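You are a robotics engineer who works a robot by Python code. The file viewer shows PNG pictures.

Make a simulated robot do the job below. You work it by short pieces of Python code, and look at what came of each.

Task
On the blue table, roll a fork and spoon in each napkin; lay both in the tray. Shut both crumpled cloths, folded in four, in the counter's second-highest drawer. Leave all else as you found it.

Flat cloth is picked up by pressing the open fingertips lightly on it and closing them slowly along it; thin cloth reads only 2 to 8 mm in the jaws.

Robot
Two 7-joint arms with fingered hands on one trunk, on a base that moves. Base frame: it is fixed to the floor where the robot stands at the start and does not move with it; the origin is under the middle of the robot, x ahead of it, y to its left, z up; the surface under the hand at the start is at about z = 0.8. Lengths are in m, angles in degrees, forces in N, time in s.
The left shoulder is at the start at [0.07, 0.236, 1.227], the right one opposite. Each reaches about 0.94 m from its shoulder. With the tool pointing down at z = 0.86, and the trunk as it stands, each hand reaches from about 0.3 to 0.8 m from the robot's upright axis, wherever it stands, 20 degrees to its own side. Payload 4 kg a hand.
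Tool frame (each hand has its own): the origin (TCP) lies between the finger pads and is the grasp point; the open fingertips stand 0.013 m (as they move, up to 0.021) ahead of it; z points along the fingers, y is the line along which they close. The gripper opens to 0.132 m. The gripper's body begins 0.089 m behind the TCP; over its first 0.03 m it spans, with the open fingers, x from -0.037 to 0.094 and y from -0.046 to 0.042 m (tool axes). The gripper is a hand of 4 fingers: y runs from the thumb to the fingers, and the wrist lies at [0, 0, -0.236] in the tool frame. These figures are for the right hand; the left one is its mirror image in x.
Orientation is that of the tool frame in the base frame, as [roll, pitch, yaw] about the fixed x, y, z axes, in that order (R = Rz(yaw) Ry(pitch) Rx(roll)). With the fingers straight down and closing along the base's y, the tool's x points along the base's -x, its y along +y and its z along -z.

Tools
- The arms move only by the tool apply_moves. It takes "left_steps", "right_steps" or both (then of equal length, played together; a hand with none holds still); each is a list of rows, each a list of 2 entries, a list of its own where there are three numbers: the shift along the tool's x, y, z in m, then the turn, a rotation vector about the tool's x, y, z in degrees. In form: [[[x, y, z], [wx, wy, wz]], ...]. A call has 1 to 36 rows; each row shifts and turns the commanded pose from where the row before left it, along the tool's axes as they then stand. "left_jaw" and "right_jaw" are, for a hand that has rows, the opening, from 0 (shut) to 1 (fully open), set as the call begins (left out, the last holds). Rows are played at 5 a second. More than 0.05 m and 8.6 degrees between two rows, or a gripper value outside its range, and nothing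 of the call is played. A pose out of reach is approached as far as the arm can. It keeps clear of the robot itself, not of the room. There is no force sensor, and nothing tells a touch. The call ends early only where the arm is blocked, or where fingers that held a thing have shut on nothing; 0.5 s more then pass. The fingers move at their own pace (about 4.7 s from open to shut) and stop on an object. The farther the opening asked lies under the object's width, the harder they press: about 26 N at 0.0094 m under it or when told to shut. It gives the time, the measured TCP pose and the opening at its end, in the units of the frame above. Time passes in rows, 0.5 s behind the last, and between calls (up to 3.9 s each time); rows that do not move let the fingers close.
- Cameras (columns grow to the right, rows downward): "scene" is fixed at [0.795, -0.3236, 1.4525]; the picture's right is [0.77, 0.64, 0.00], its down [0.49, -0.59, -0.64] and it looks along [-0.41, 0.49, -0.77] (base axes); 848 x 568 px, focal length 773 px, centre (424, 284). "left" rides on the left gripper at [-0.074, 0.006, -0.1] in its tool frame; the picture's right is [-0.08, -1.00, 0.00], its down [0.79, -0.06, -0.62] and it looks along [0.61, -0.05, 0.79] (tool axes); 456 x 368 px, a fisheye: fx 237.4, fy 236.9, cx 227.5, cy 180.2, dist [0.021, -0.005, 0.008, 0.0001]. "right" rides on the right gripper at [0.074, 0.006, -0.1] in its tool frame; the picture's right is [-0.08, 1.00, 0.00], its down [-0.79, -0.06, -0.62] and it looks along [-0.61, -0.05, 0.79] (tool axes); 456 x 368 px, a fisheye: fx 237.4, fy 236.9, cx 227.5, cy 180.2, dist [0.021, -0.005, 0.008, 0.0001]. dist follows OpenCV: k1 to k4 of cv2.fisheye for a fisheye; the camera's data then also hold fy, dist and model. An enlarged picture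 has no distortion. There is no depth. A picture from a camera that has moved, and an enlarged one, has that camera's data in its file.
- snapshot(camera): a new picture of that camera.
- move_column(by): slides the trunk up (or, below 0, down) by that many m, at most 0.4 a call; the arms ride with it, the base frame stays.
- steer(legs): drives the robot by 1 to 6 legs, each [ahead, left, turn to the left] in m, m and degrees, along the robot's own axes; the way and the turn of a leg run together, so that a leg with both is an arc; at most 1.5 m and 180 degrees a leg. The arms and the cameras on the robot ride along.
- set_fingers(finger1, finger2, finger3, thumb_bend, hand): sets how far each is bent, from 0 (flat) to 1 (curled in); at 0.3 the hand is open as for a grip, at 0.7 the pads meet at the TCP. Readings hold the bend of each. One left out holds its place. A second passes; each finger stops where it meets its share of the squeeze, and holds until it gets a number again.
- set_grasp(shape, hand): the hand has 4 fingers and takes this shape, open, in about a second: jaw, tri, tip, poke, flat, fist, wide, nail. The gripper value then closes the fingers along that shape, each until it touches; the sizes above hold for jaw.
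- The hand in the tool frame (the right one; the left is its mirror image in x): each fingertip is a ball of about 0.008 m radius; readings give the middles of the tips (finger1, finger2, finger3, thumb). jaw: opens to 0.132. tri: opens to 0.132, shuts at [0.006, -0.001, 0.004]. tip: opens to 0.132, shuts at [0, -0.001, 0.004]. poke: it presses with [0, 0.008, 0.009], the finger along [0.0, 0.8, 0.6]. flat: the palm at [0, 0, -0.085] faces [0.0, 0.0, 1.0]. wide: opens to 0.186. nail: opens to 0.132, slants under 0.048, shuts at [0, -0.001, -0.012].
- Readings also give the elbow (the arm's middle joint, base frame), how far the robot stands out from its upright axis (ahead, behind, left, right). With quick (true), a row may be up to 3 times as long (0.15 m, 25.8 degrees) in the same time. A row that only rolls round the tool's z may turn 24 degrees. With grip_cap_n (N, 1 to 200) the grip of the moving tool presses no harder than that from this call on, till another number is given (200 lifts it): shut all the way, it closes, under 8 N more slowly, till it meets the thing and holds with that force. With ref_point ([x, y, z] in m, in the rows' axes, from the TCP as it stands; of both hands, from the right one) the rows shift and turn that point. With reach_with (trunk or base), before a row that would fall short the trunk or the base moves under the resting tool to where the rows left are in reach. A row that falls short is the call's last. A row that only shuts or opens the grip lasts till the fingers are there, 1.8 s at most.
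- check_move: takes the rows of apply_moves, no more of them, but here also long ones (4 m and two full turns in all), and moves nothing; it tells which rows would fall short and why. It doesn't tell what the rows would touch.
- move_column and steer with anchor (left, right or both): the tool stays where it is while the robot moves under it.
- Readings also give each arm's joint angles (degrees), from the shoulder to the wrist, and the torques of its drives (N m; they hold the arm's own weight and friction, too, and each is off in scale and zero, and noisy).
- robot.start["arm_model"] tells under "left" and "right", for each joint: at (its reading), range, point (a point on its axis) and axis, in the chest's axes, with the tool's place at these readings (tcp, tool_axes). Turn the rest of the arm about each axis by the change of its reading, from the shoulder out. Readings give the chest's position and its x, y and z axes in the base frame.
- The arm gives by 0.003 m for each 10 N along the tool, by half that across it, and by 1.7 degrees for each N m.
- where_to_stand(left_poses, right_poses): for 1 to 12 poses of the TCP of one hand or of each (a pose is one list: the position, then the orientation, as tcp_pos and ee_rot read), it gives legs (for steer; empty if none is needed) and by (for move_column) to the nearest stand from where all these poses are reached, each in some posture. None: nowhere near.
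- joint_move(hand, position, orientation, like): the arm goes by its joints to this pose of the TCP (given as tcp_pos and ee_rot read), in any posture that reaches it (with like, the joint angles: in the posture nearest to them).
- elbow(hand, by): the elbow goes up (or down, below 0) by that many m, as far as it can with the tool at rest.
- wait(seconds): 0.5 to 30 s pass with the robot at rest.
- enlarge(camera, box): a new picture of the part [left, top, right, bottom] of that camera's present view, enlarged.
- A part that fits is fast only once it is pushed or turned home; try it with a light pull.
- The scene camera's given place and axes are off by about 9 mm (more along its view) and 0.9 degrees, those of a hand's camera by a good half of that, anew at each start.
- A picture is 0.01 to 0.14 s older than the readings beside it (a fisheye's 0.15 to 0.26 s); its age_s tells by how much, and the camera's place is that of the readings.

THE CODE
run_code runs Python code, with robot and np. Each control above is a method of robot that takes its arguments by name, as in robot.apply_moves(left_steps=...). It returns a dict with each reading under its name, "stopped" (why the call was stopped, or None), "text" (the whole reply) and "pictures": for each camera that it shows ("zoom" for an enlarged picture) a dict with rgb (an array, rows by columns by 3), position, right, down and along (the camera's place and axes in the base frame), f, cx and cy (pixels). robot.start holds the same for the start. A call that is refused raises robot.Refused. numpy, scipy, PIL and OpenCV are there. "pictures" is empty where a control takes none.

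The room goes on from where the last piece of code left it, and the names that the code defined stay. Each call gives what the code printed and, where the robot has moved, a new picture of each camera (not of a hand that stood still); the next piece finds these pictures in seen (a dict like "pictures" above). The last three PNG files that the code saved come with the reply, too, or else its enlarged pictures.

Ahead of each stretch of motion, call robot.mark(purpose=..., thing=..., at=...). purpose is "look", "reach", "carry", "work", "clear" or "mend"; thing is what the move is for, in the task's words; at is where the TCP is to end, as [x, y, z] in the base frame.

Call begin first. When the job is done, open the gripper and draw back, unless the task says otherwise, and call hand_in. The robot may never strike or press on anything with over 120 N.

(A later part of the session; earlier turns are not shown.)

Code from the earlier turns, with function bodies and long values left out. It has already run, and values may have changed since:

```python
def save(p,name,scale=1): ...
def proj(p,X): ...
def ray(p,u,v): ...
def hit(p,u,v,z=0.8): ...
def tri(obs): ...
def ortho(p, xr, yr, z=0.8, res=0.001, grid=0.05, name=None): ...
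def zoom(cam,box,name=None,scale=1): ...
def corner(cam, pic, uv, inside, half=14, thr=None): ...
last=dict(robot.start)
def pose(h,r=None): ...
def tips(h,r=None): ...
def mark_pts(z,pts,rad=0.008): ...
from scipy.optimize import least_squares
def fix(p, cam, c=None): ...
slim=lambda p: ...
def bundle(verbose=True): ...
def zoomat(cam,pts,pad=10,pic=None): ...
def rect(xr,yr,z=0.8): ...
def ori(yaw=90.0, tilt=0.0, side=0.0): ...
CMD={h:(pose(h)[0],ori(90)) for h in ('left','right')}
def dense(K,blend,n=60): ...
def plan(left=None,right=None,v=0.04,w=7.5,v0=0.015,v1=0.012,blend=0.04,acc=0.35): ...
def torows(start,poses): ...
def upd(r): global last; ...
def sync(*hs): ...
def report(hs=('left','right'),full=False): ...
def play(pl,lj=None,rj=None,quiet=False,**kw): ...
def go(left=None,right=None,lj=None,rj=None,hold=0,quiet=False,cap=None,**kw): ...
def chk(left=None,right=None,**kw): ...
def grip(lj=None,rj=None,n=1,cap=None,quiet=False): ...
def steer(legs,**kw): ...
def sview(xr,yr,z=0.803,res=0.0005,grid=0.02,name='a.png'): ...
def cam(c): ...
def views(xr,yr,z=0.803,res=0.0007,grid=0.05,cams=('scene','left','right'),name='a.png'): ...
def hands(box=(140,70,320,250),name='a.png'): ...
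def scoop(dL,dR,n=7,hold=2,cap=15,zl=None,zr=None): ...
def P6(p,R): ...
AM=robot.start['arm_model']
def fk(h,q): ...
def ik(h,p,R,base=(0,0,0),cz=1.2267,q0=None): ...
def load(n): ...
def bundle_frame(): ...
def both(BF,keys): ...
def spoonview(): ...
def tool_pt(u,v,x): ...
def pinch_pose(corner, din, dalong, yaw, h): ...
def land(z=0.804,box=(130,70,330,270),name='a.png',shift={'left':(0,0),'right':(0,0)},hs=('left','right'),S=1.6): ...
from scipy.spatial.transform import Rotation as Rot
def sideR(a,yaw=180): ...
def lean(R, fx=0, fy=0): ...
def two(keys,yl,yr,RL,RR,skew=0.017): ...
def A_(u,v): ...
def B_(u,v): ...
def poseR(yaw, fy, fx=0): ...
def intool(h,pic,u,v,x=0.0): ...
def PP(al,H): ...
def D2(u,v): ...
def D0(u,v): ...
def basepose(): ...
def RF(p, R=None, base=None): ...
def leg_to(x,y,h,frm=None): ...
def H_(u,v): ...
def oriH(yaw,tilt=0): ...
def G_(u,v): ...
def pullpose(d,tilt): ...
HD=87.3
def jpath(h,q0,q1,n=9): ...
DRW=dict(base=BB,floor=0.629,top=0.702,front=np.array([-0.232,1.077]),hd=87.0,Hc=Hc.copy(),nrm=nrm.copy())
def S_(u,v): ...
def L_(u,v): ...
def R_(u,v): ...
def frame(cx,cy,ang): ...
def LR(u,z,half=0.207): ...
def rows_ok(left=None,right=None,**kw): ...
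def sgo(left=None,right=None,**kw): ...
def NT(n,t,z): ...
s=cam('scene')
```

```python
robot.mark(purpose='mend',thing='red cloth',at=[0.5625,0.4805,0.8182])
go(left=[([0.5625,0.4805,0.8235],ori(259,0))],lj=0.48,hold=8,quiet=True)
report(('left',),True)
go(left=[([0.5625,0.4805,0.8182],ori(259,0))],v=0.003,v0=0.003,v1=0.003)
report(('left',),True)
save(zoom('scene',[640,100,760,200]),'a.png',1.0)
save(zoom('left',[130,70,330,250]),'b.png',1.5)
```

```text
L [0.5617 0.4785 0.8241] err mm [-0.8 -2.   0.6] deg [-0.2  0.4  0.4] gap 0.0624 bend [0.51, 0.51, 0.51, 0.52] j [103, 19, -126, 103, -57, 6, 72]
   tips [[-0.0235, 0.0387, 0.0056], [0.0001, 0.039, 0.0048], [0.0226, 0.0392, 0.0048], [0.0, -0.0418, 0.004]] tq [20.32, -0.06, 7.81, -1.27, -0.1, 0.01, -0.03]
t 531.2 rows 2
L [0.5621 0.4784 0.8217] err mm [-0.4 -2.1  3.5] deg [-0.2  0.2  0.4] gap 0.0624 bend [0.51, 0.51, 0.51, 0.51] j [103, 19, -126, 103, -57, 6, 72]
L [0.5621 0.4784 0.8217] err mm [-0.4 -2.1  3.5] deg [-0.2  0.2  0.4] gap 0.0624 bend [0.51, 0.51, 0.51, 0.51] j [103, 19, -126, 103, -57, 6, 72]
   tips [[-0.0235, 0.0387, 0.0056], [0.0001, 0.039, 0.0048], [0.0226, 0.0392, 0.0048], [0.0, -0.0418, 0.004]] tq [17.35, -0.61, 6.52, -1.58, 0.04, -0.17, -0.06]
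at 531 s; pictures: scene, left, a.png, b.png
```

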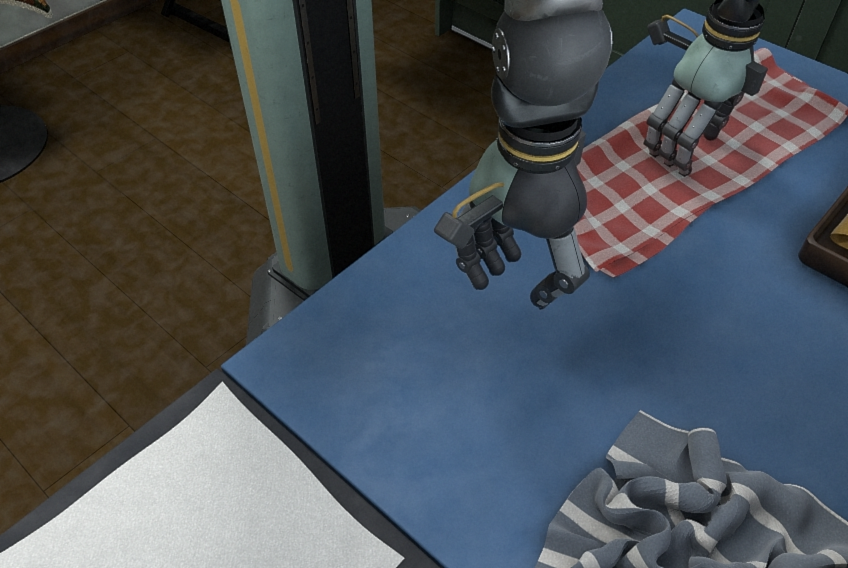

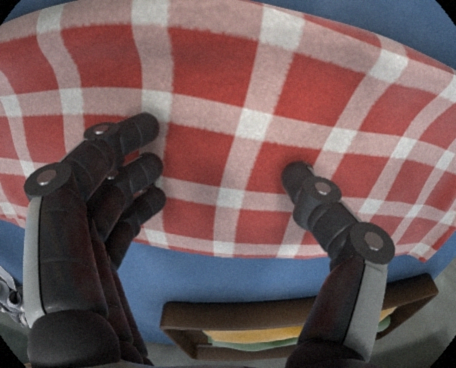

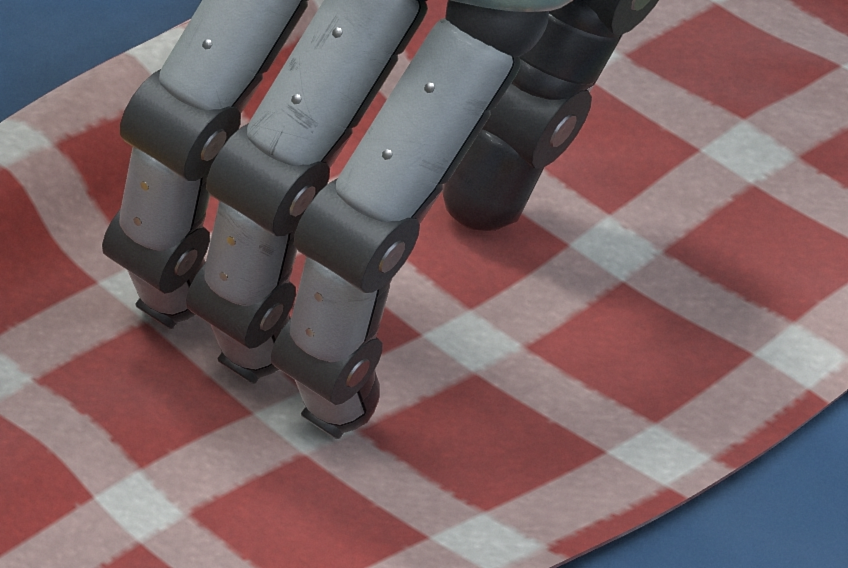

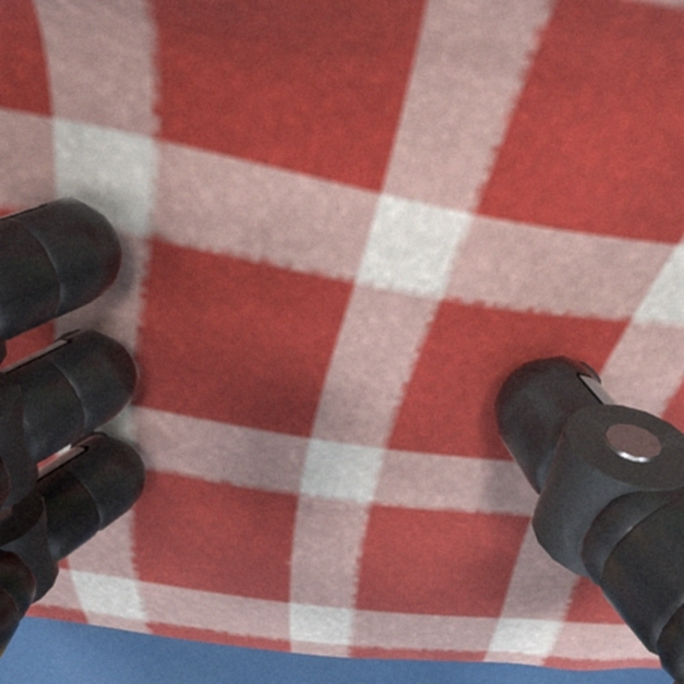

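```python
robot.mark(purpose='work',thing='red cloth',at=[0.5625,0.4805,0.8182])
grip(lj=0.02,n=7,cap=20)
report(('left',),True)
save(zoom('scene',[560,20,848,300]),'a.png',1.2)
save(zoom('left',[130,70,330,250]),'b.png',1.5)
```

```text
t 535.5 rows 7
L [0.5624 0.4779 0.8221] err mm [-0.1 -2.6  3.9] deg [-0.5  0.3  0.4] gap 0.0052 bend [0.71, 0.69, 0.7, 0.68] j [103, 19, -126, 103, -57, 6, 72]
L [0.5624 0.4779 0.8221] err mm [-0.1 -2.6  3.9] deg [-0.5  0.3  0.4] gap 0.0052 bend [0.71, 0.69, 0.7, 0.68] j [103, 19, -126, 103, -57, 6, 72]
   tips [[-0.0228, 0.0064, 0.005], [0.0004, 0.0103, 0.0049], [0.0233, 0.0067, 0.0046], [-0.0001, -0.012, 0.0032]] tq [17.51, 0.2, 6.32, -0.65, -0.28, -0.05, -0.07]
at 536 s; pictures: scene, left, a.png, b.png
```

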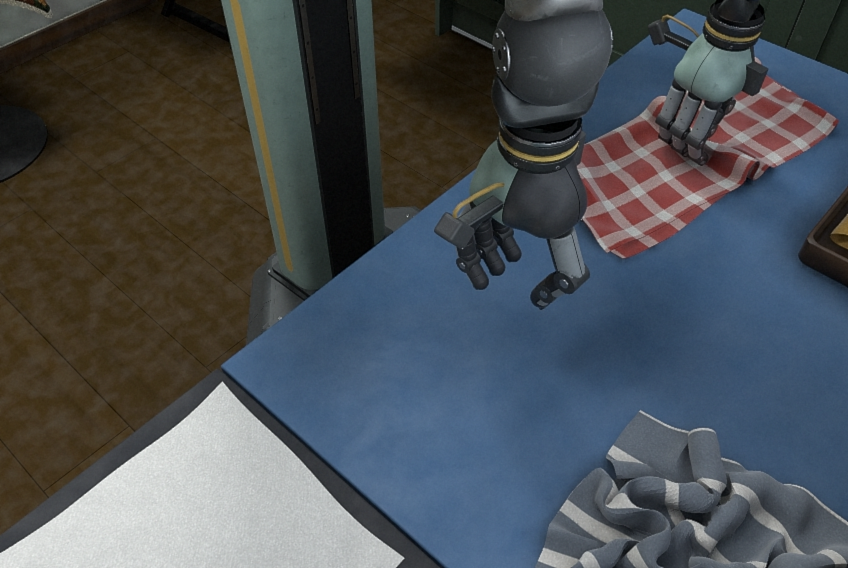

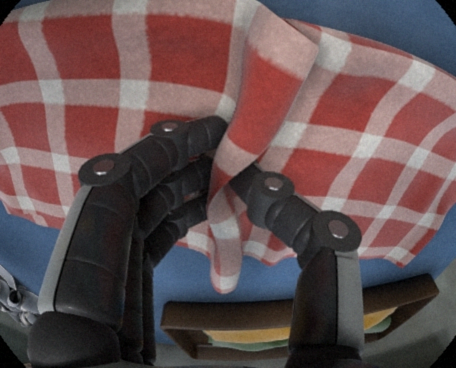

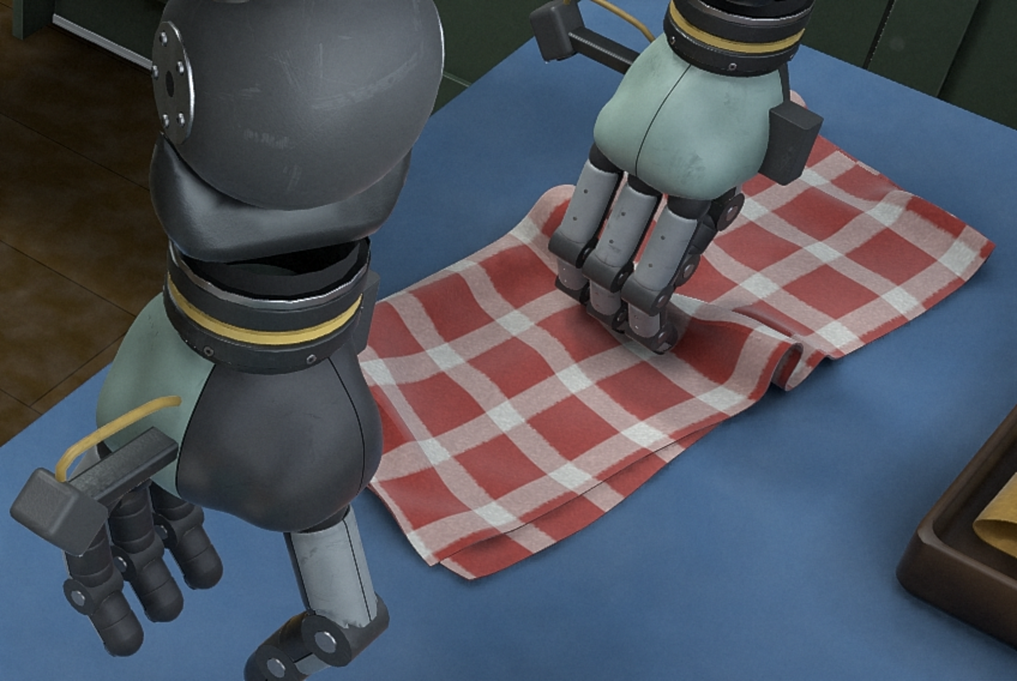

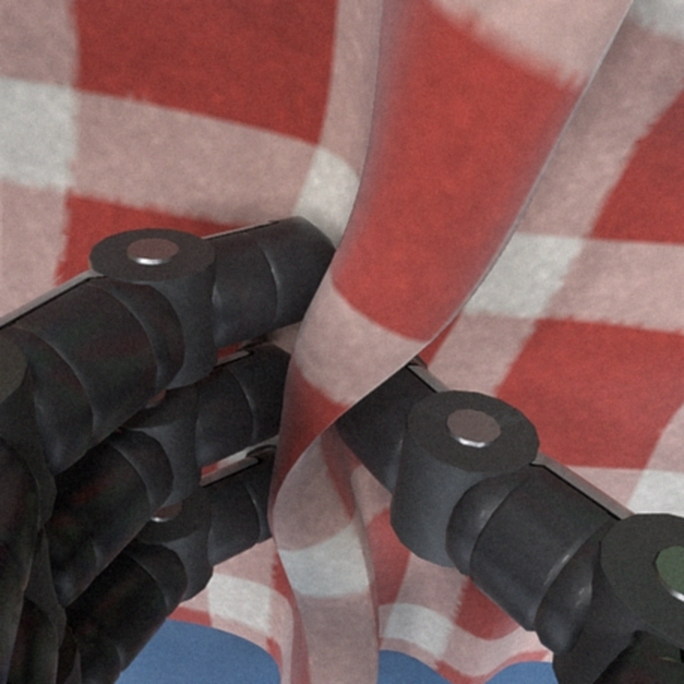

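```python
robot.mark(purpose='work',thing='red cloth',at=[0.5625,0.4805,1.085])
sgo(left=[([0.5625,0.4805,1.085],ori(262,0))],v=0.025,v0=0.006,v1=0.008)
report(('left',),True)
save(zoom('scene',[560,0,848,288]),'a.png',1.2)
save(zoom('right',[200,200,368,368]),'b.png',1.5)
```

```text
t 538.9 rows 14
L [0.5646 0.4797 1.0856] err mm [ 2.1 -0.8  0.6] deg [-0.2  0.3  0.2] gap 0.0016 bend [0.71, 0.7, 0.69, 0.69] j [133, 22, -117, 106, -70, 36, 73]
L [0.5646 0.4797 1.0856] err mm [ 2.1 -0.8  0.6] deg [-0.2  0.3  0.2] gap 0.0016 bend [0.71, 0.7, 0.69, 0.69] j [133, 22, -117, 106, -70, 36, 73]
   tips [[-0.0236, 0.0051, 0.0055], [-0.0001, 0.0084, 0.006], [0.0236, 0.0087, 0.0066], [0.0002, -0.0116, 0.0039]] tq [17.37, -0.4, 8.05, -4.51, -0.09, -0.09, -0.04]
at 540 s; pictures: scene, left, a.png, b.png
```

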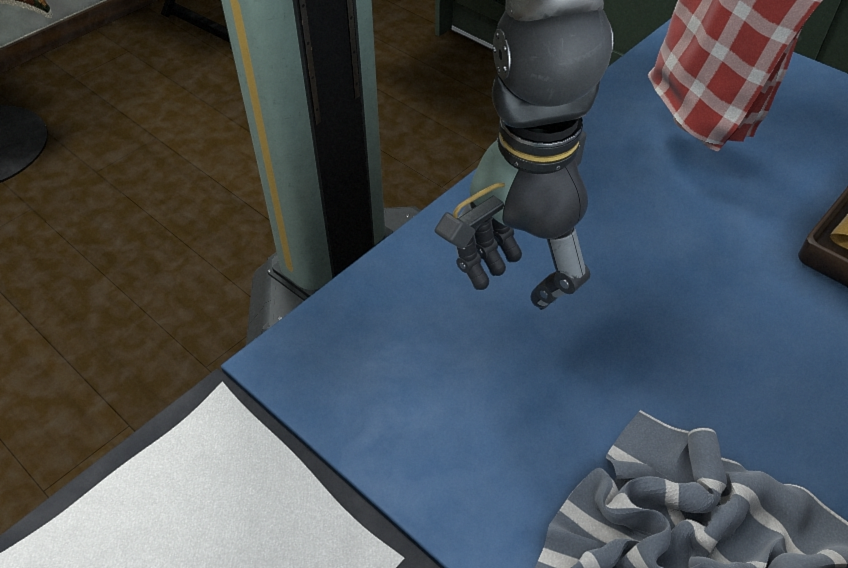

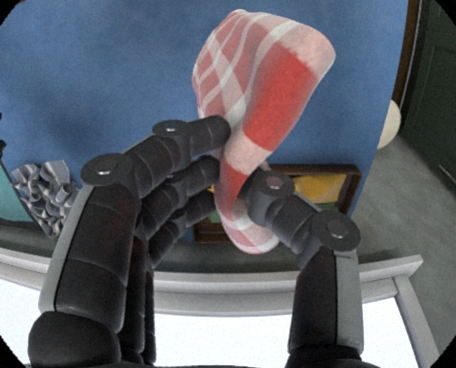

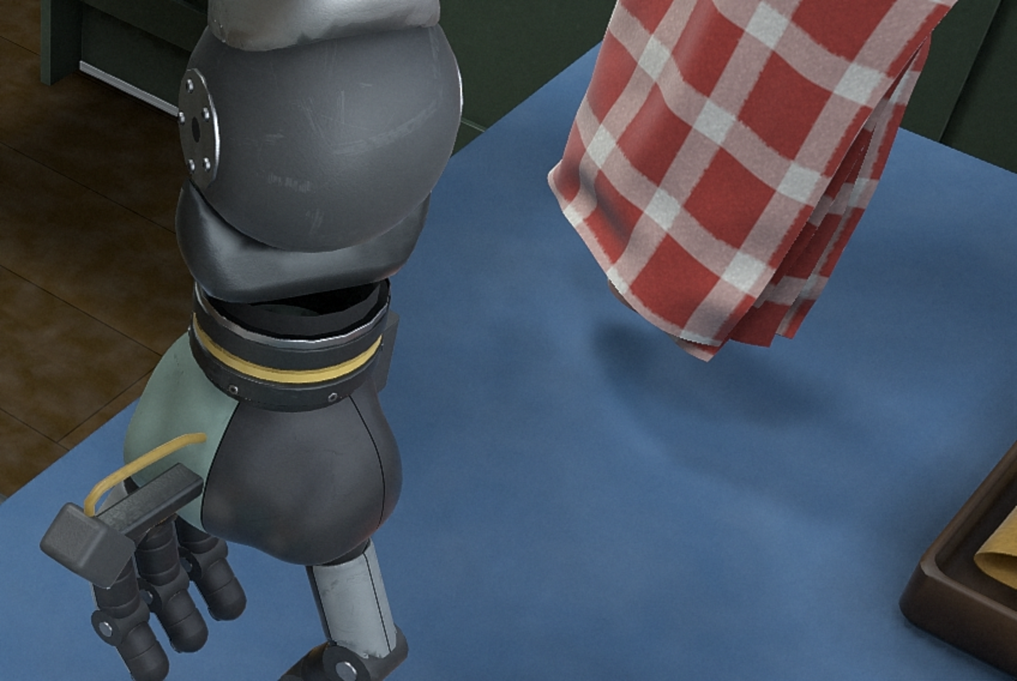

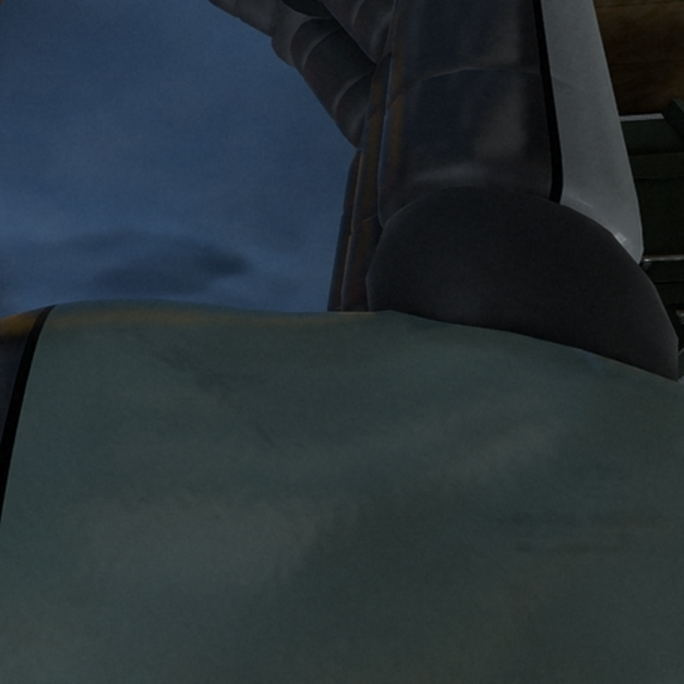

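```python
save(zoom('scene',[640,0,840,170]),'a.png',1.3)
save(zoom('left',[170,0,350,270]),'b.png',1.8)
r=robot.wait(seconds=0.5); upd(r); report(('left',),True)
```

```text
L [0.5642 0.4796 1.0856] err mm [ 1.7 -0.9  0.6] deg [-0.1  0.3  0.2] gap 0.0016 bend [0.71, 0.7, 0.69, 0.69] j [133, 22, -117, 106, -70, 36, 73]
   tips [[-0.0236, 0.0051, 0.0055], [-0.0001, 0.0084, 0.006], [0.0236, 0.0087, 0.0066], [0.0002, -0.0116, 0.0039]] tq [17.89, 0.47, 7.52, -4.91, -0.11, 0.03, -0.02]
at 543 s; pictures: scene, a.png, b.png
```

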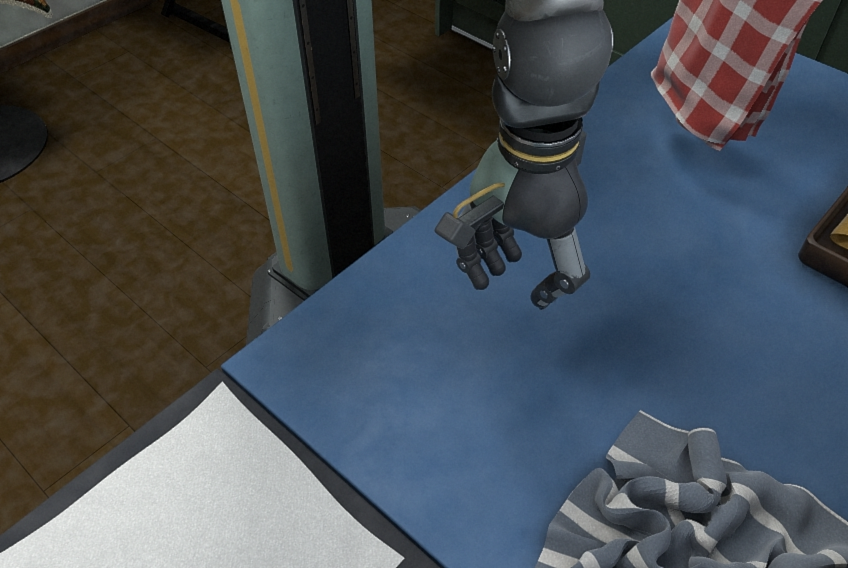

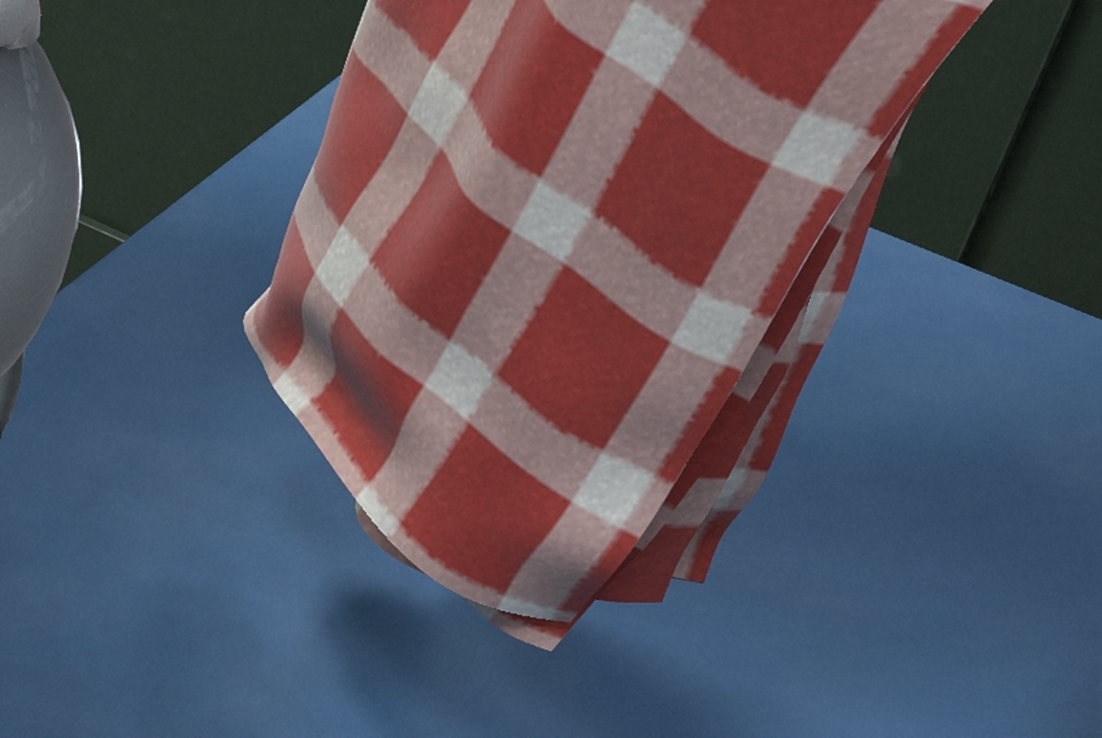

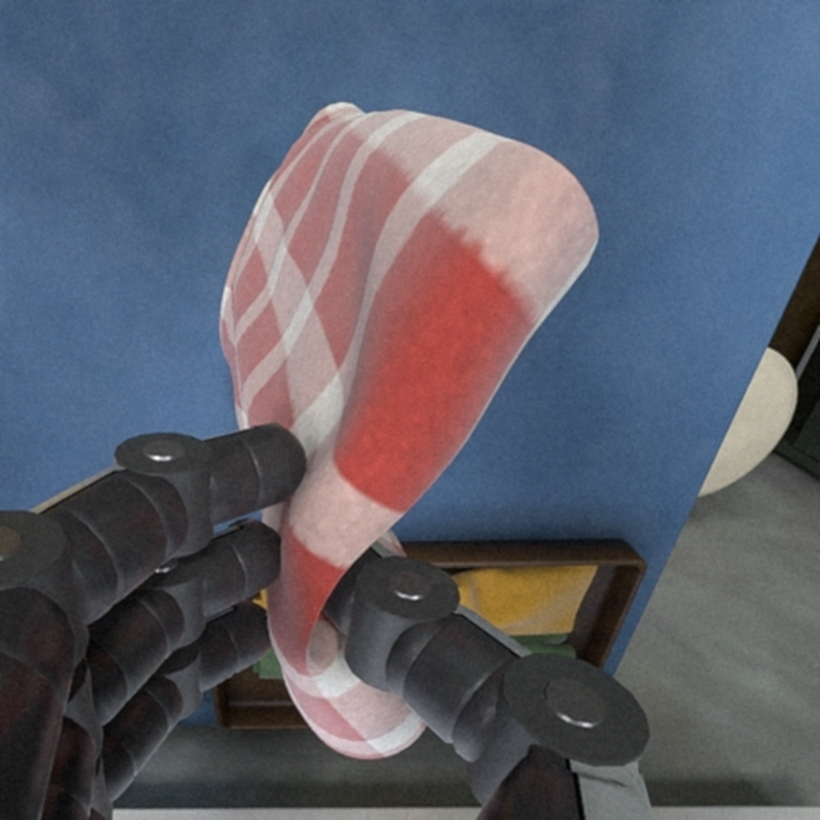

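```python
fD=np.array([np.cos(np.radians(HD)),np.sin(np.radians(HD)),0]); lD=np.array([-fD[1],fD[0],0])
def DP(y,lat,z):
    # point on drawer axes: y (base y on the centre line), lat to the left of centre
    c=np.array([-0.4205,1.33,0])+fD*(y-1.33); p=c+lat*lD; p[2]=z; return p
def DR(yaw,fy,fx=0): return Rot.from_euler('z',HD,degrees=True)*poseR(yaw,fy,fx)
keys=[(DP(1.32,0.145,1.0),DR(270,0)),(DP(1.32,0.145,0.865),DR(270,10)),(DP(1.32,0.03,0.745),DR(270,28)),(DP(1.32,-0.085,0.657),DR(270,40)),(DP(1.32,-0.11,0.72),DR(270,35))]
for bx in (-0.40,-0.32,-0.25):
  for cz in (1.2267,1.10):
    q=None; out=[]
    for p,R in keys:
        e,q=ik('left',p,R,(bx,0.76,HD),cz,q); out.append((e,list(q)))
    print(bx,cz); [print('   ',o) for o in out]
print(last['text'][-900:])
```

```text
-0.4 1.2267
    (0.0, [np.int64(125), np.int64(28), np.int64(-129), np.int64(97), np.int64(-66), np.int64(28), np.int64(65)])
    (0.0, [np.int64(110), np.int64(18), np.int64(-134), np.int64(92), np.int64(-62), np.int64(15), np.int64(70)])
    (0.0, [np.int64(86), np.int64(-20), np.int64(-144), np.int64(50), np.int64(-73), np.int64(21), np.int64(71)])
    (47.0, [np.int64(41), np.int64(-20), np.int64(-57), np.int64(32), np.int64(-5), np.int64(-97), np.int64(-36)])
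    (33.0, [np.int64(42), np.int64(-20), np.int64(-53), np.int64(41), np.int64(-1), np.int64(-105), np.int64(-42)])
-0.4 1.1
    (0.0, [np.int64(137), np.int64(24), np.int64(-128), np.int64(90), np.int64(-75), np.int64(42), np.int64(57)])
    (0.0, [np.int64(124), np.int64(19), np.int64(-131), np.int64(95), np.int64(-70), np.int64(27), np.int64(67)])
    (0.0, [np.int64(105), np.int64(-16), np.int64(-138), np.int64(68), np.int64(-76), np.int64(28), np.int64(75)])
    (95.2, [np.int64(90), np.int64(-20), np.int64(-130), np.int64(57), np.int64(-81), np.int64(10), np.int64(75)])
    (86.1, [np.int64(98), np.int64(-20), np.int64(-126), np.int64(62), np.int64(-81), np.int64(17), np.int64(77)])
-0.32 1.2267
    (0.0, [np.int64(128), np.int64(36), np.int64(-134), np.int64(98), np.int64(-67), np.int64(27), np.int64(56)])
    (0.0, [np.int64(112), np.int64(27), np.int64(-138), np.int64(95), np.int64(-61), np.int64(12), np.int64(63)])
    (0.0, [np.int64(91), np.int64(-7), np.int64(-142), np.int64(66), np.int64(-69), np.int64(13), np.int64(74)])
    (65.0, [np.int64(67), np.int64(-20), np.int64(-127), np.int64(31), np.int64(-81), np.int64(-9), np.int64(60)])
    (50.8, [np.int64(79), np.int64(-20), np.int64(-131), np.int64(45), np.int64(-81), np.int64(5), np.int64(68)])
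-0.32 1.1
    (0.0, [np.int64(140), np.int64(31), np.int64(-134), np.int64(91), np.int64(-77), np.int64(41), np.int64(48)])
    (0.0, [np.int64(127), np.int64(28), np.int64(-136), np.int64(98), np.int64(-70), np.int64(24), np.int64(60)])
    (0.0, [np.int64(108), np.int64(-3), np.int64(-137), np.int64(81), np.int64(-74), np.int64(20), np.int64(75)])
    (51.0, [np.int64(90), np.int64(-20), np.int64(-138), np.int64(58), np.int64(-81), np.int64(15), np.int64(74)])
    (41.2, [np.int64(100), np.int64(-20), np.int64(-134), np.int64(63), np.int64(-81), np.int64(22), np.int64(75)])
-0.25 1.2267
    (0.0, [np.int64(130), np.int64(42), np.int64(-139), np.int64(96), np.int64(-68), np.int64(27), np.int64(46)])
    (0.0, [np.int64(114), np.int64(35), np.int64(-141), np.int64(95), np.int64(-61), np.int64(11), np.int64(54)])
    (0.0, [np.int64(92), np.int64(3), np.int64(-141), np.int64(74), np.int64(-68), np.int64(7), np.int64(71)])
    (31.0, [np.int64(66), np.int64(-20), np.int64(-137), np.int64(28), np.int64(-81), np.int64(-1), np.int64(58)])
    (14.1, [np.int64(78), np.int64(-20), np.int64(-139), np.int64(42), np.int64(-81), np.int64(11), np.int64(66)])
-0.25 1.1
    (0.0, [np.int64(142), np.int64(36), np.int64(-140), np.int64(89), np.int64(-79), np.int64(40), np.int64(38)])
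    (0.0, [np.int64(130), np.int64(35), np.int64(-141), np.int64(97), np.int64(-70), np.int64(22), np.int64(51)])
    (0.0, [np.int64(109), np.int64(7), np.int64(-138), np.int64(88), np.int64(-73), np.int64(14), np.int64(73)])
    (14.8, [np.int64(90), np.int64(-20), np.int64(-144), np.int64(57), np.int64(-81), np.int64(19), np.int64(73)])
    (3.0, [np.int64(99), np.int64(-20), np.int64(-141), np.int64(62), np.int64(-81), np.int64(26), np.int64(73)])
 [0.0002, -0.0116, 0.0039]]
left_joint angles: [133.3, 21.9, -117.3, 105.7, -70.1, 35.8, 73.4]
left_joint torques: [17.89, 0.47, 7.52, -4.91, -0.11, 0.03, -0.02]
left_elbow: [0.395, 0.722, 1.446]
right_tcp_pos: [0.5692, 0.0784, 0.9191]
right_ee_rot: [179.8, 0.1, -94.1]
right_finger_gap: 0.0335
right_shape: jaw
right_bend: [0.6, 0.6, 0.6, 0.6]
right_fingertips: [[0.023, 0.0237, 0.0053], [-0.0001, 0.0253, 0.0058], [-0.0227, 0.0233, 0.0047], [0.0004, -0.0256, 0.0034]]
right_joint angles: [116.6, 49.0, -126.4, 108.0, -69.8, 11.6, -31.3]
right_joint torques: [19.21, -4.82, 8.01, -2.15, -0.03, 0.13, 0.12]
right_elbow: [0.36, -0.098, 1.3228]
trunk travel left (down, up): [-0.708, 0.232]
robot x, y, heading: [0.065, 0.3913, -0.8]
stands out: [0.57, 0.29, 0.41, 0.56]
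chest position: [0.0725, 0.3868, 1.2287]
chest axes: [[0.9999, -0.0149, -0.0036], [0.0149, 0.9999, 0.0008], [0.0036, -0.0009, 1.0]]
at 543 s; pictures: none, as the robot has not moved
```

```python
rg=np.array(AM['left']['range'],float); print(rg)
def evalbase(b,cz,keys,h='left'):
    q=None; E=0; M=99; Q=[]
    for p,R in keys:
        e,q=ik(h,p,R,b,cz,q); E=max(E,e); Q.append([int(x) for x in q])
        r_=np.array(AM[h]['range'],float); M=min(M,np.min(np.minimum(q-r_[:,0],r_[:,1]-q)))
    return E,M,Q
res=[]
for bx in (-0.22,-0.16,-0.10):
  for by in (0.78,0.84):
    for hd in (80,90,100):
      for cz in (1.2267,1.12):
        E,M,Q=evalbase((bx,by,hd),cz,keys); res.append((E,M,bx,by,hd,cz,Q[3]))
for r_ in res:
    if r_[0]<1: print(r_)
```

```text
[[ -66.  170.]
 [ -23.  147.]
 [-147.  147.]
 [   2.  144.]
 [ -84.   84.]
 [-115.  115.]
 [-172.  172.]]
(0, np.float64(3.0), -0.22, 0.78, 80, 1.2267, [70, -12, -144, 43, -80, 7, 71])
(0, np.float64(3.0), -0.22, 0.78, 100, 1.2267, [46, -20, -61, 22, -34, -90, -18])
(0, np.float64(3.0), -0.22, 0.84, 90, 1.12, [90, -19, -141, 73, -81, 14, 85])
(0, np.float64(3.0), -0.16, 0.78, 90, 1.2267, [67, -17, -144, 34, -79, 3, 60])
(0, np.float64(3.0), -0.16, 0.78, 90, 1.12, [89, -12, -144, 66, -80, 11, 74])
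(0, np.float64(3.0), -0.16, 0.78, 100, 1.2267, [54, -20, -71, 11, -62, -73, 7])
(0, np.float64(3.0), -0.16, 0.84, 90, 1.2267, [74, -13, -144, 59, -78, 1, 78])
(0, np.float64(3.0), -0.1, 0.78, 90, 1.2267, [73, -7, -144, 49, -75, 0, 65])
(0, np.float64(3.0), -0.1, 0.78, 100, 1.12, [87, -17, -144, 59, -79, 8, 64])
(0, np.float64(3.0), -0.1, 0.84, 90, 1.2267, [75, -2, -140, 67, -78, -7, 77])
(0, np.float64(3.0), -0.1, 0.84, 100, 1.2267, [72, -16, -144, 54, -77, -3, 68])
(0, np.float64(3.0), -0.1, 0.84, 100, 1.12, [91, -14, -142, 78, -78, 4, 78])
at 543 s; pictures: none, as the robot has not moved
```

```python
res=[]
for bx in (-0.30,-0.24,-0.18):
  for by in (0.77,0.80):
    for hd in (55,62,70,78):
        E,M,Q=evalbase((bx,by,hd),1.2267,keys); res.append((E,M,bx,by,hd,Q[0],Q[3],Q[4]))
for r_ in res:
    if r_[0]<1: print(r_)
print(DRW.keys(), DRW['base'])
```

```text
(0, np.float64(3.0), -0.24, 0.77, 78, [140, 61, -142, 104, -78, 20, 44], [68, -13, -144, 35, -81, 9, 67], [82, -7, -136, 58, -81, 8, 77])
(0, np.float64(3.0), -0.24, 0.8, 78, [143, 65, -143, 111, -81, 18, 47], [72, -11, -144, 49, -79, 8, 77], [83, -5, -135, 67, -81, 7, 83])
(0, np.float64(3.0), -0.18, 0.8, 55, [54, 125, -60, 115, -81, 18, 29], [71, 34, -128, 85, -81, -13, 92], [84, 38, -131, 99, -81, -9, 97])
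dict_keys(['base', 'floor', 'top', 'front', 'hd', 'Hc', 'nrm']) (np.float64(-0.4627), np.float64(0.7494), 88.2)
at 543 s; pictures: none, as the robot has not moved
```

```python
def ikm(h,p,R,base,cz,q0,m=9):
    B=Rot.from_euler('z',base[2],degrees=True); pc=B.inv().apply(np.array(p,float)-[base[0],base[1],0])-[0.0044,0,cz]; Rc=(B.inv()*R).as_matrix()
    q0=np.array(last[h+'_joint angles'] if q0 is None else q0,float); rg=np.array(AM[h]['range'],float)
    def f(q):
        pts,T=fk(h,q); return np.concatenate([(pts[-1]-pc)*1000,Rot.from_matrix(T@Rc.T).as_rotvec()*300,(q-q0)*0.002])
    s=least_squares(f,np.clip(q0,rg[:,0]+m+1,rg[:,1]-m-1),bounds=(rg[:,0]+m,rg[:,1]-m),max_nfev=60)
    return round(float(np.linalg.norm(s.fun[:6])),1),s.x
keys=[(DP(1.32,0.145,1.0),DR(270,0)),(DP(1.32,0.145,0.865),DR(270,8)),(DP(1.32,0.03,0.745),DR(270,25)),(DP(1.32,-0.085,0.657),DR(270,35)),(DP(1.32,-0.11,0.72),DR(270,30))]
res=[]
for bx in (-0.22,-0.16,-0.10):
  for by in (0.78,0.81):
    for hd in (75,82,88,94):
        q=None;E=[]
        for p,R in keys:
            e,q=ikm('left',p,R,(bx,by,hd),1.2267,q); E.append(e)
        print(bx,by,hd,E,np.round(q))
```

```text
-0.22 0.78 75 [71.3, 0.0, 0.0, 1.2, 0.0] [  87.    6. -135.   76.  -75.    4.   84.]
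-0.22 0.78 82 [18.5, 0.0, 0.0, 10.1, 0.0] [  85.   -5. -137.   67.  -75.    8.   79.]
-0.22 0.78 88 [0.0, 0.0, 0.0, 17.9, 2.6] [  84.  -13. -138.   59.  -75.   10.   74.]
-0.22 0.78 94 [0.0, 0.0, 0.0, 37.6, 25.3] [  83.  -14. -133.   59.  -75.    4.   70.]
-0.22 0.81 75 [87.1, 4.3, 0.0, 0.8, 0.0] [  87.    6. -135.   83.  -75.    3.   90.]
-0.22 0.81 82 [32.0, 0.0, 0.0, 8.9, 0.0] [  87.   -4. -136.   75.  -75.    6.   85.]
-0.22 0.81 88 [0.0, 0.0, 0.0, 16.0, 0.0] [  85.  -12. -137.   67.  -75.    8.   80.]
-0.22 0.81 94 [0.0, 0.0, 0.0, 31.5, 19.5] [  85.  -14. -134.   66.  -75.    4.   76.]
-0.16 0.78 75 [94.2, 5.1, 0.0, 0.0, 0.0] [  87.   15. -134.   83.  -75.   -2.   82.]
-0.16 0.78 82 [44.4, 0.0, 0.0, 0.0, 0.0] [  86.    5. -134.   75.  -75.    1.   78.]
-0.16 0.78 88 [4.2, 0.0, 0.0, 3.7, 0.0] [  85.   -3. -135.   68.  -75.    3.   73.]
-0.16 0.78 94 [0.0, 0.0, 0.0, 10.2, 0.0] [  84.  -12. -137.   59.  -75.    6.   68.]
-0.16 0.81 75 [111.9, 19.8, 0.0, 0.0, 0.0] [  88.   16. -134.   90.  -75.   -4.   88.]
-0.16 0.81 82 [60.5, 0.0, 0.0, 0.0, 0.0] [  87.    6. -135.   83.  -75.   -1.   84.]
-0.16 0.81 88 [16.3, 0.0, 0.0, 3.6, 0.0] [  86.   -2. -135.   76.  -75.    1.   79.]
-0.16 0.81 94 [0.0, 0.0, 0.0, 9.2, 0.0] [  85.  -10. -136.   68.  -75.    4.   74.]
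-0.1 0.78 75 [107.7, 12.9, 0.0, 0.0, 0.0] [  87.   25. -133.   88.  -75.   -8.   79.]
-0.1 0.78 82 [61.5, 0.0, 0.0, 0.0, 0.0] [  86.   15. -133.   81.  -75.   -5.   75.]
-0.1 0.78 88 [23.5, 0.0, 0.0, 0.0, 0.0] [  86.    6. -133.   74.  -75.   -3.   71.]
-0.1 0.78 94 [0.0, 0.0, 0.0, 0.0, 0.0] [  84.   -2. -134.   66.  -75.   -1.   66.]
-0.1 0.81 75 [126.6, 28.7, 0.0, 0.0, 0.0] [  88.   25. -134.   95.  -75.  -10.   84.]
-0.1 0.81 82 [79.0, 0.0, 0.0, 0.0, 0.0] [  87.   16. -134.   88.  -75.   -7.   80.]
-0.1 0.81 88 [37.6, 0.0, 0.0, 0.0, 0.0] [  87.    8. -134.   82.  -75.   -5.   76.]
-0.1 0.81 94 [0.5, 0.0, 0.0, 0.0, 0.0] [  86.   -0. -134.   75.  -75.   -3.   72.]
at 543 s; pictures: none, as the robot has not moved
```

```python
p=cam('left'); print('round thing',[np.round(hit(p,388,122,z),2) for z in (0,0.45)])
end=DP(1.32,-0.085,0.657)
robot.mark(purpose='carry',thing='red cloth',at=[float(x) for x in end])
sgo(left=[RF([0.45,0.24,1.085],ori(270,0))],right=[RF([0.42,-0.24,0.97],ori(180,0))],v=0.03,v0=0.008,v1=0.008)
l1=leg_to(-0.12,0.47,25); l2=leg_to(-0.13,0.78,89,frm=(-0.12,0.47,25)); print(l1,l2)
steer([l1,l2]); report(('left',),True)
```

```text
round thing [array([1.  , 1.45, 0.  ]), array([0.81, 1.08, 0.45])]
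t 545.7 rows 9
L [0.5189 0.6238 1.086 ] err mm [ 0.6 -1.2  1. ] deg [-0.1  0.5  0.1] gap 0.0016 bend [0.71, 0.7, 0.69, 0.69] j [142, 44, -124, 120, -77, 33, 69]
R [0.4812 0.1447 0.9693] err mm [-0.4 -0.8 -0.7] deg [ 0.1 -0.1 -0.1] gap 0.0335 bend [0.6, 0.6, 0.6, 0.6] j [123, 50, -119, 130, -74, 14, -14]
[-0.16579005999627217, 0.1167145489736727, 25.8] [0.26827253483828384, 0.1867850655148254, 64.0]
t 550.8 base [-0.1317, 0.7716, 90.1] stopped None
L [-0.3787  1.2166  1.0856] err mm [0. 0. 0.] deg [0. 0. 0.] gap 0.0013 bend [0.71, 0.7, 0.69, 0.69] j [142, 44, -124, 120, -77, 33, 69]
R [0.1006 1.1879 0.969 ] err mm [0. 0. 0.] deg [0. 0. 0.] gap 0.0335 bend [0.6, 0.6, 0.6, 0.6] j [123, 50, -119, 130, -74, 14, -14]
L [-0.3787  1.2166  1.0856] err mm [0. 0. 0.] deg [0. 0. 0.] gap 0.0013 bend [0.71, 0.7, 0.69, 0.69] j [142, 44, -124, 120, -77, 33, 69]
   tips [[-0.0236, 0.0051, 0.0055], [-0.0001, 0.0084, 0.006], [0.0236, 0.0087, 0.0066], [0.0002, -0.0116, 0.0039]] tq [14.89, -4.83, 8.06, -4.2, -0.07, -0.09, 0.05]
at 551 s; pictures: scene, right, left
```

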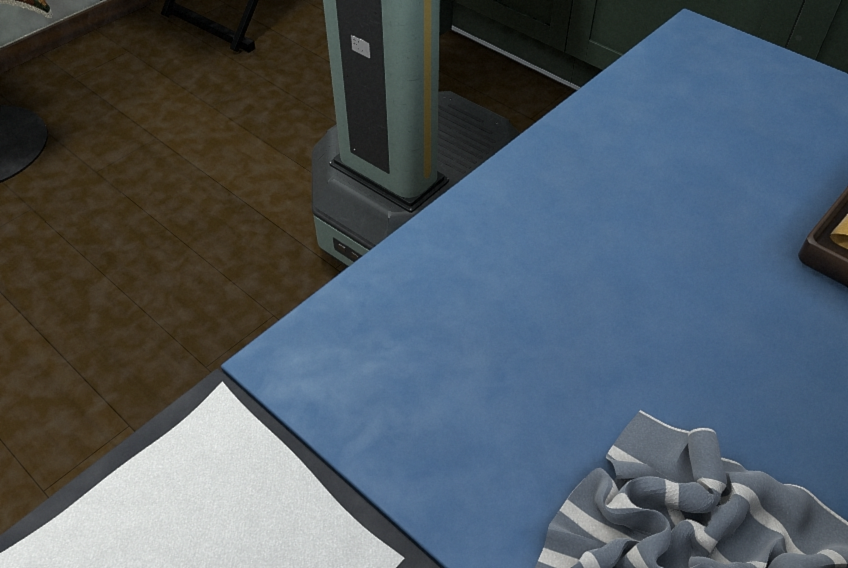

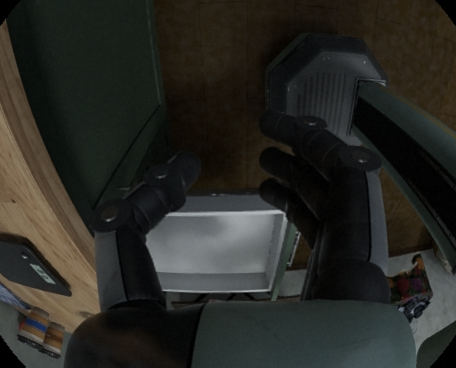

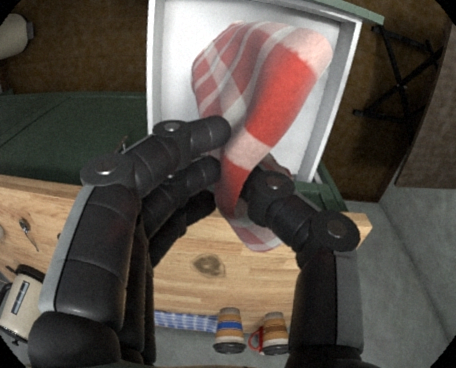

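```python
views((-0.75,-0.10),(1.0,1.55),z=0.702,res=0.001,cams=('left','right'),name='a.png')
save(zoom('right',[130,150,330,320]),'b.png',1.6)
```

```text
at 554 s; pictures: a.png, b.png
```

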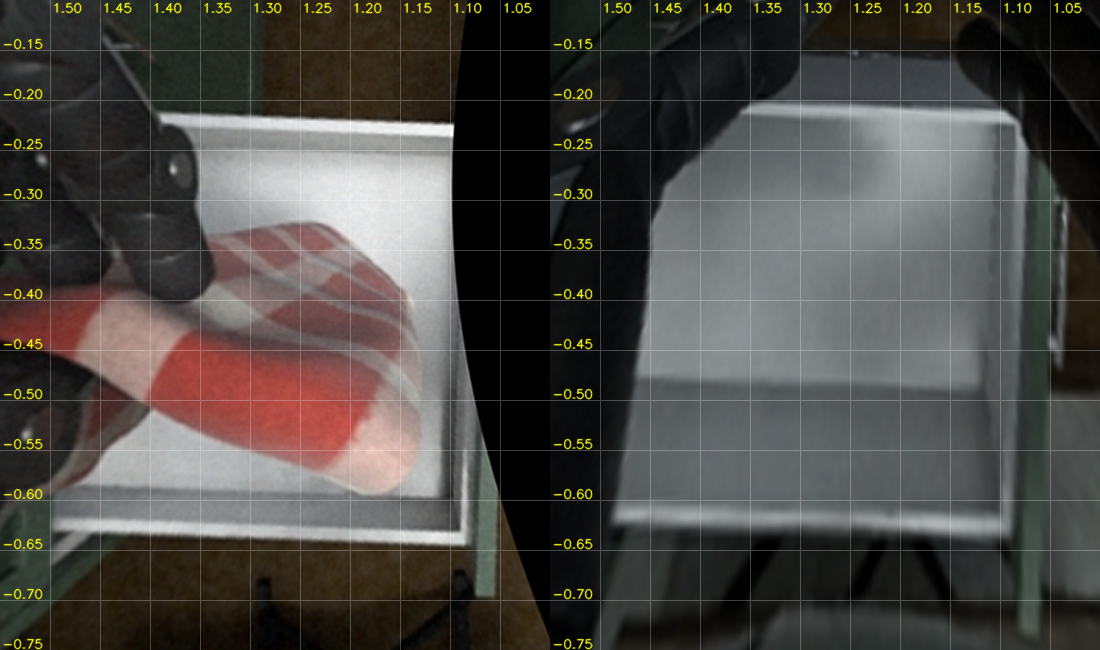

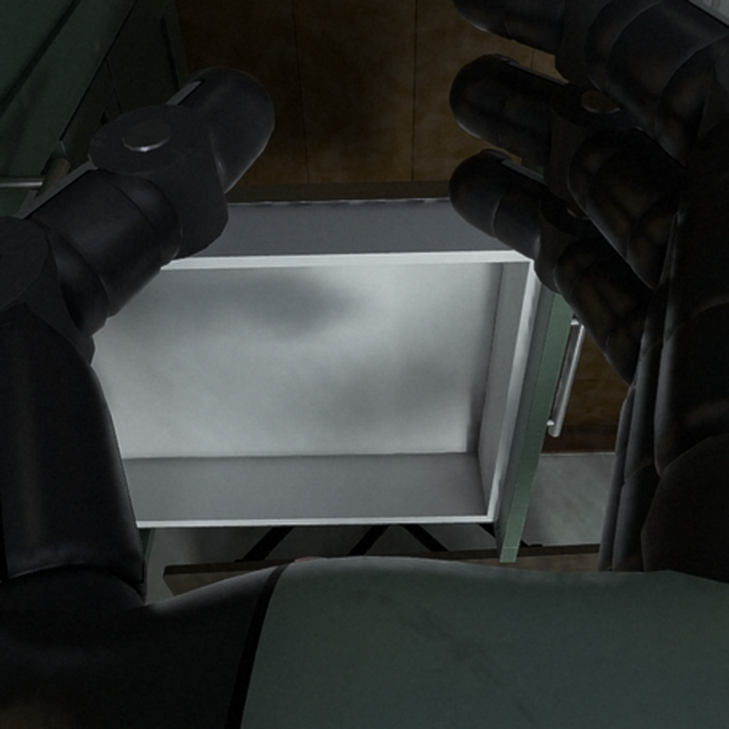

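```python
views((-0.75,-0.10),(1.25,1.6),z=0.92,res=0.001,cams=('left','right'),name='a.png')
path=[(DP(1.32,0.14,0.96),DR(270,0)),(DP(1.32,0.14,0.875),DR(270,6))]
print(rows_ok(left=path+[(DP(1.32,0.03,0.752),DR(270,24)),(DP(1.32,-0.085,0.66),DR(270,35)),(DP(1.32,-0.12,0.73),DR(270,30))]))
```

```text
(True, '20 rows: every row is in reach')
at 554 s; pictures: scene, a.png
```

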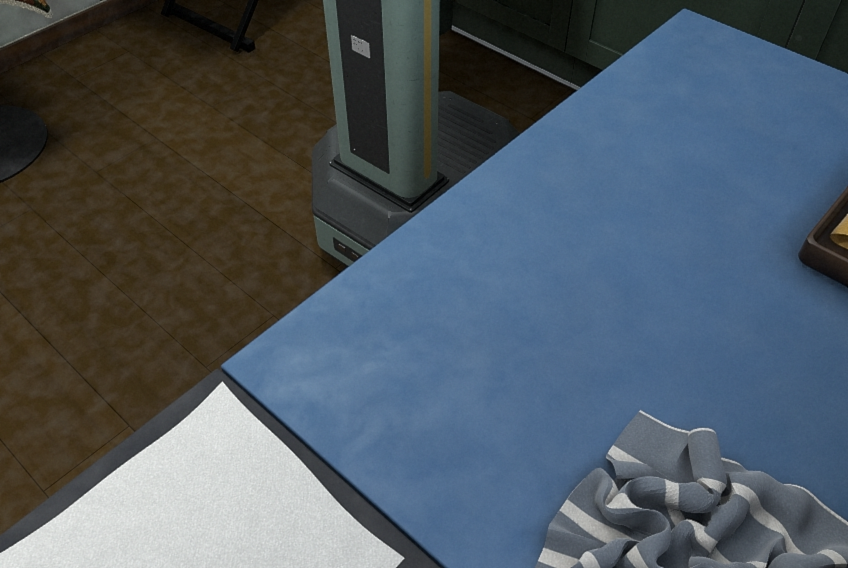

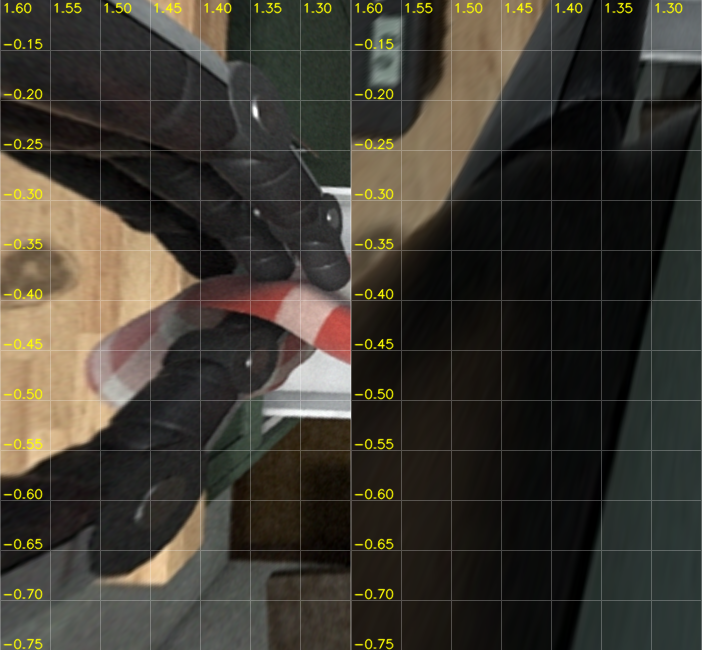

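```python
sgo(left=[(DP(1.30,0.125,0.97),DR(270,0)),(DP(1.318,0.14,0.875),DR(270,6))],v=0.03,v0=0.008,v1=0.006,blend=0.06)
save(zoom('right',[100,160,320,330]),'b.png',1.6)
```

```text
t 557.6 rows 15
L [-0.5618  1.324   0.8746] err mm [-0.9 -0.6 -0.4] deg [-0.  -0.2  0.2] gap 0.0013 bend [0.71, 0.7, 0.69, 0.69] j [111, 50, -132, 88, -68, 9, 33]
at 558 s; pictures: scene, left, b.png
```

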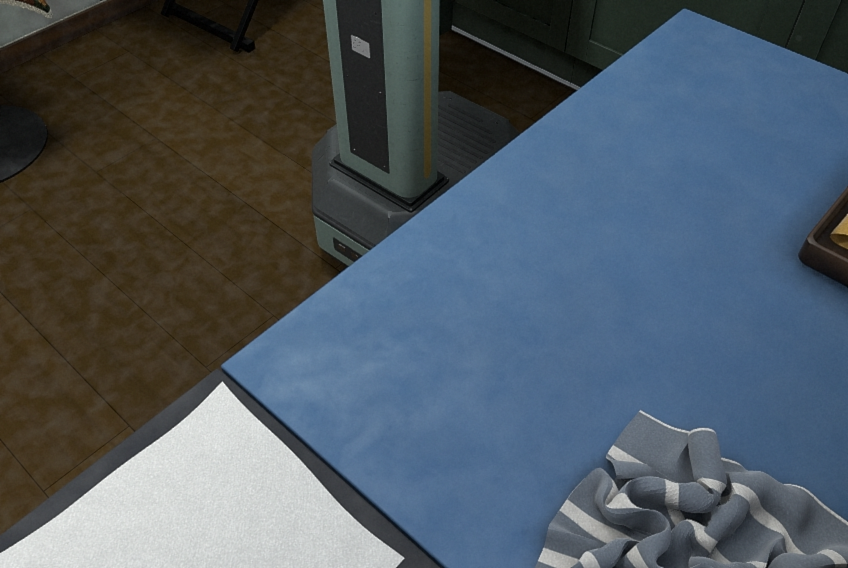

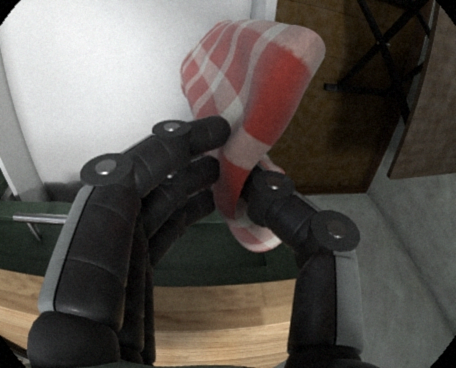

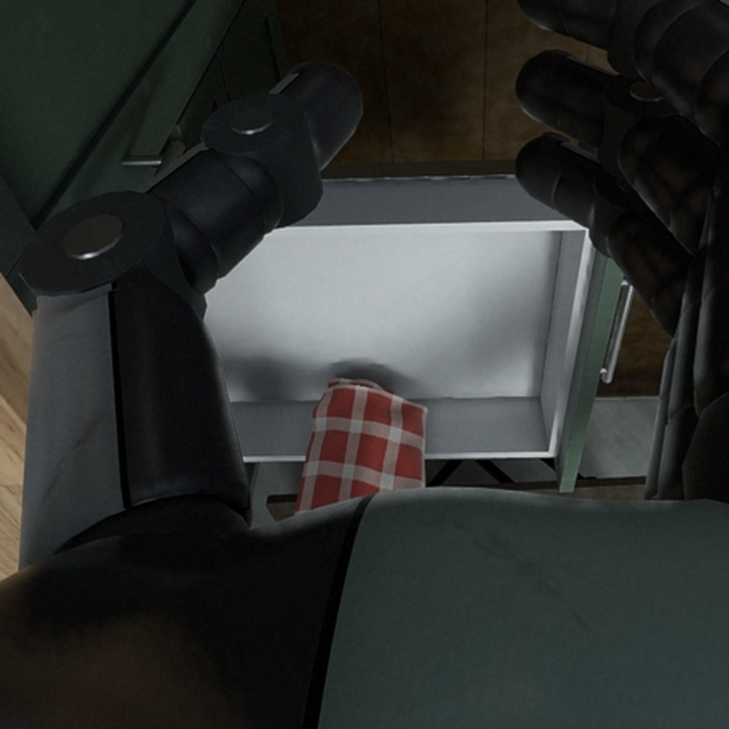

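```python
sgo(left=[(DP(1.32,0.10,0.838),DR(270,12)),(DP(1.325,0.015,0.752),DR(270,25))],v=0.022,v0=0.01,v1=0.01,blend=0.04)
save(zoom('right',[130,170,300,310]),'b.png',1.6)
```

```text
t 562.6 rows 10
L [-0.4358  1.3262  0.752 ] err mm [-0.1  0.5  0. ] deg [-0.1 -0.1  0.1] gap 0.0013 bend [0.71, 0.7, 0.69, 0.69] j [91, 21, -130, 80, -72, -6, 58]
at 563 s; pictures: scene, left, b.png
```

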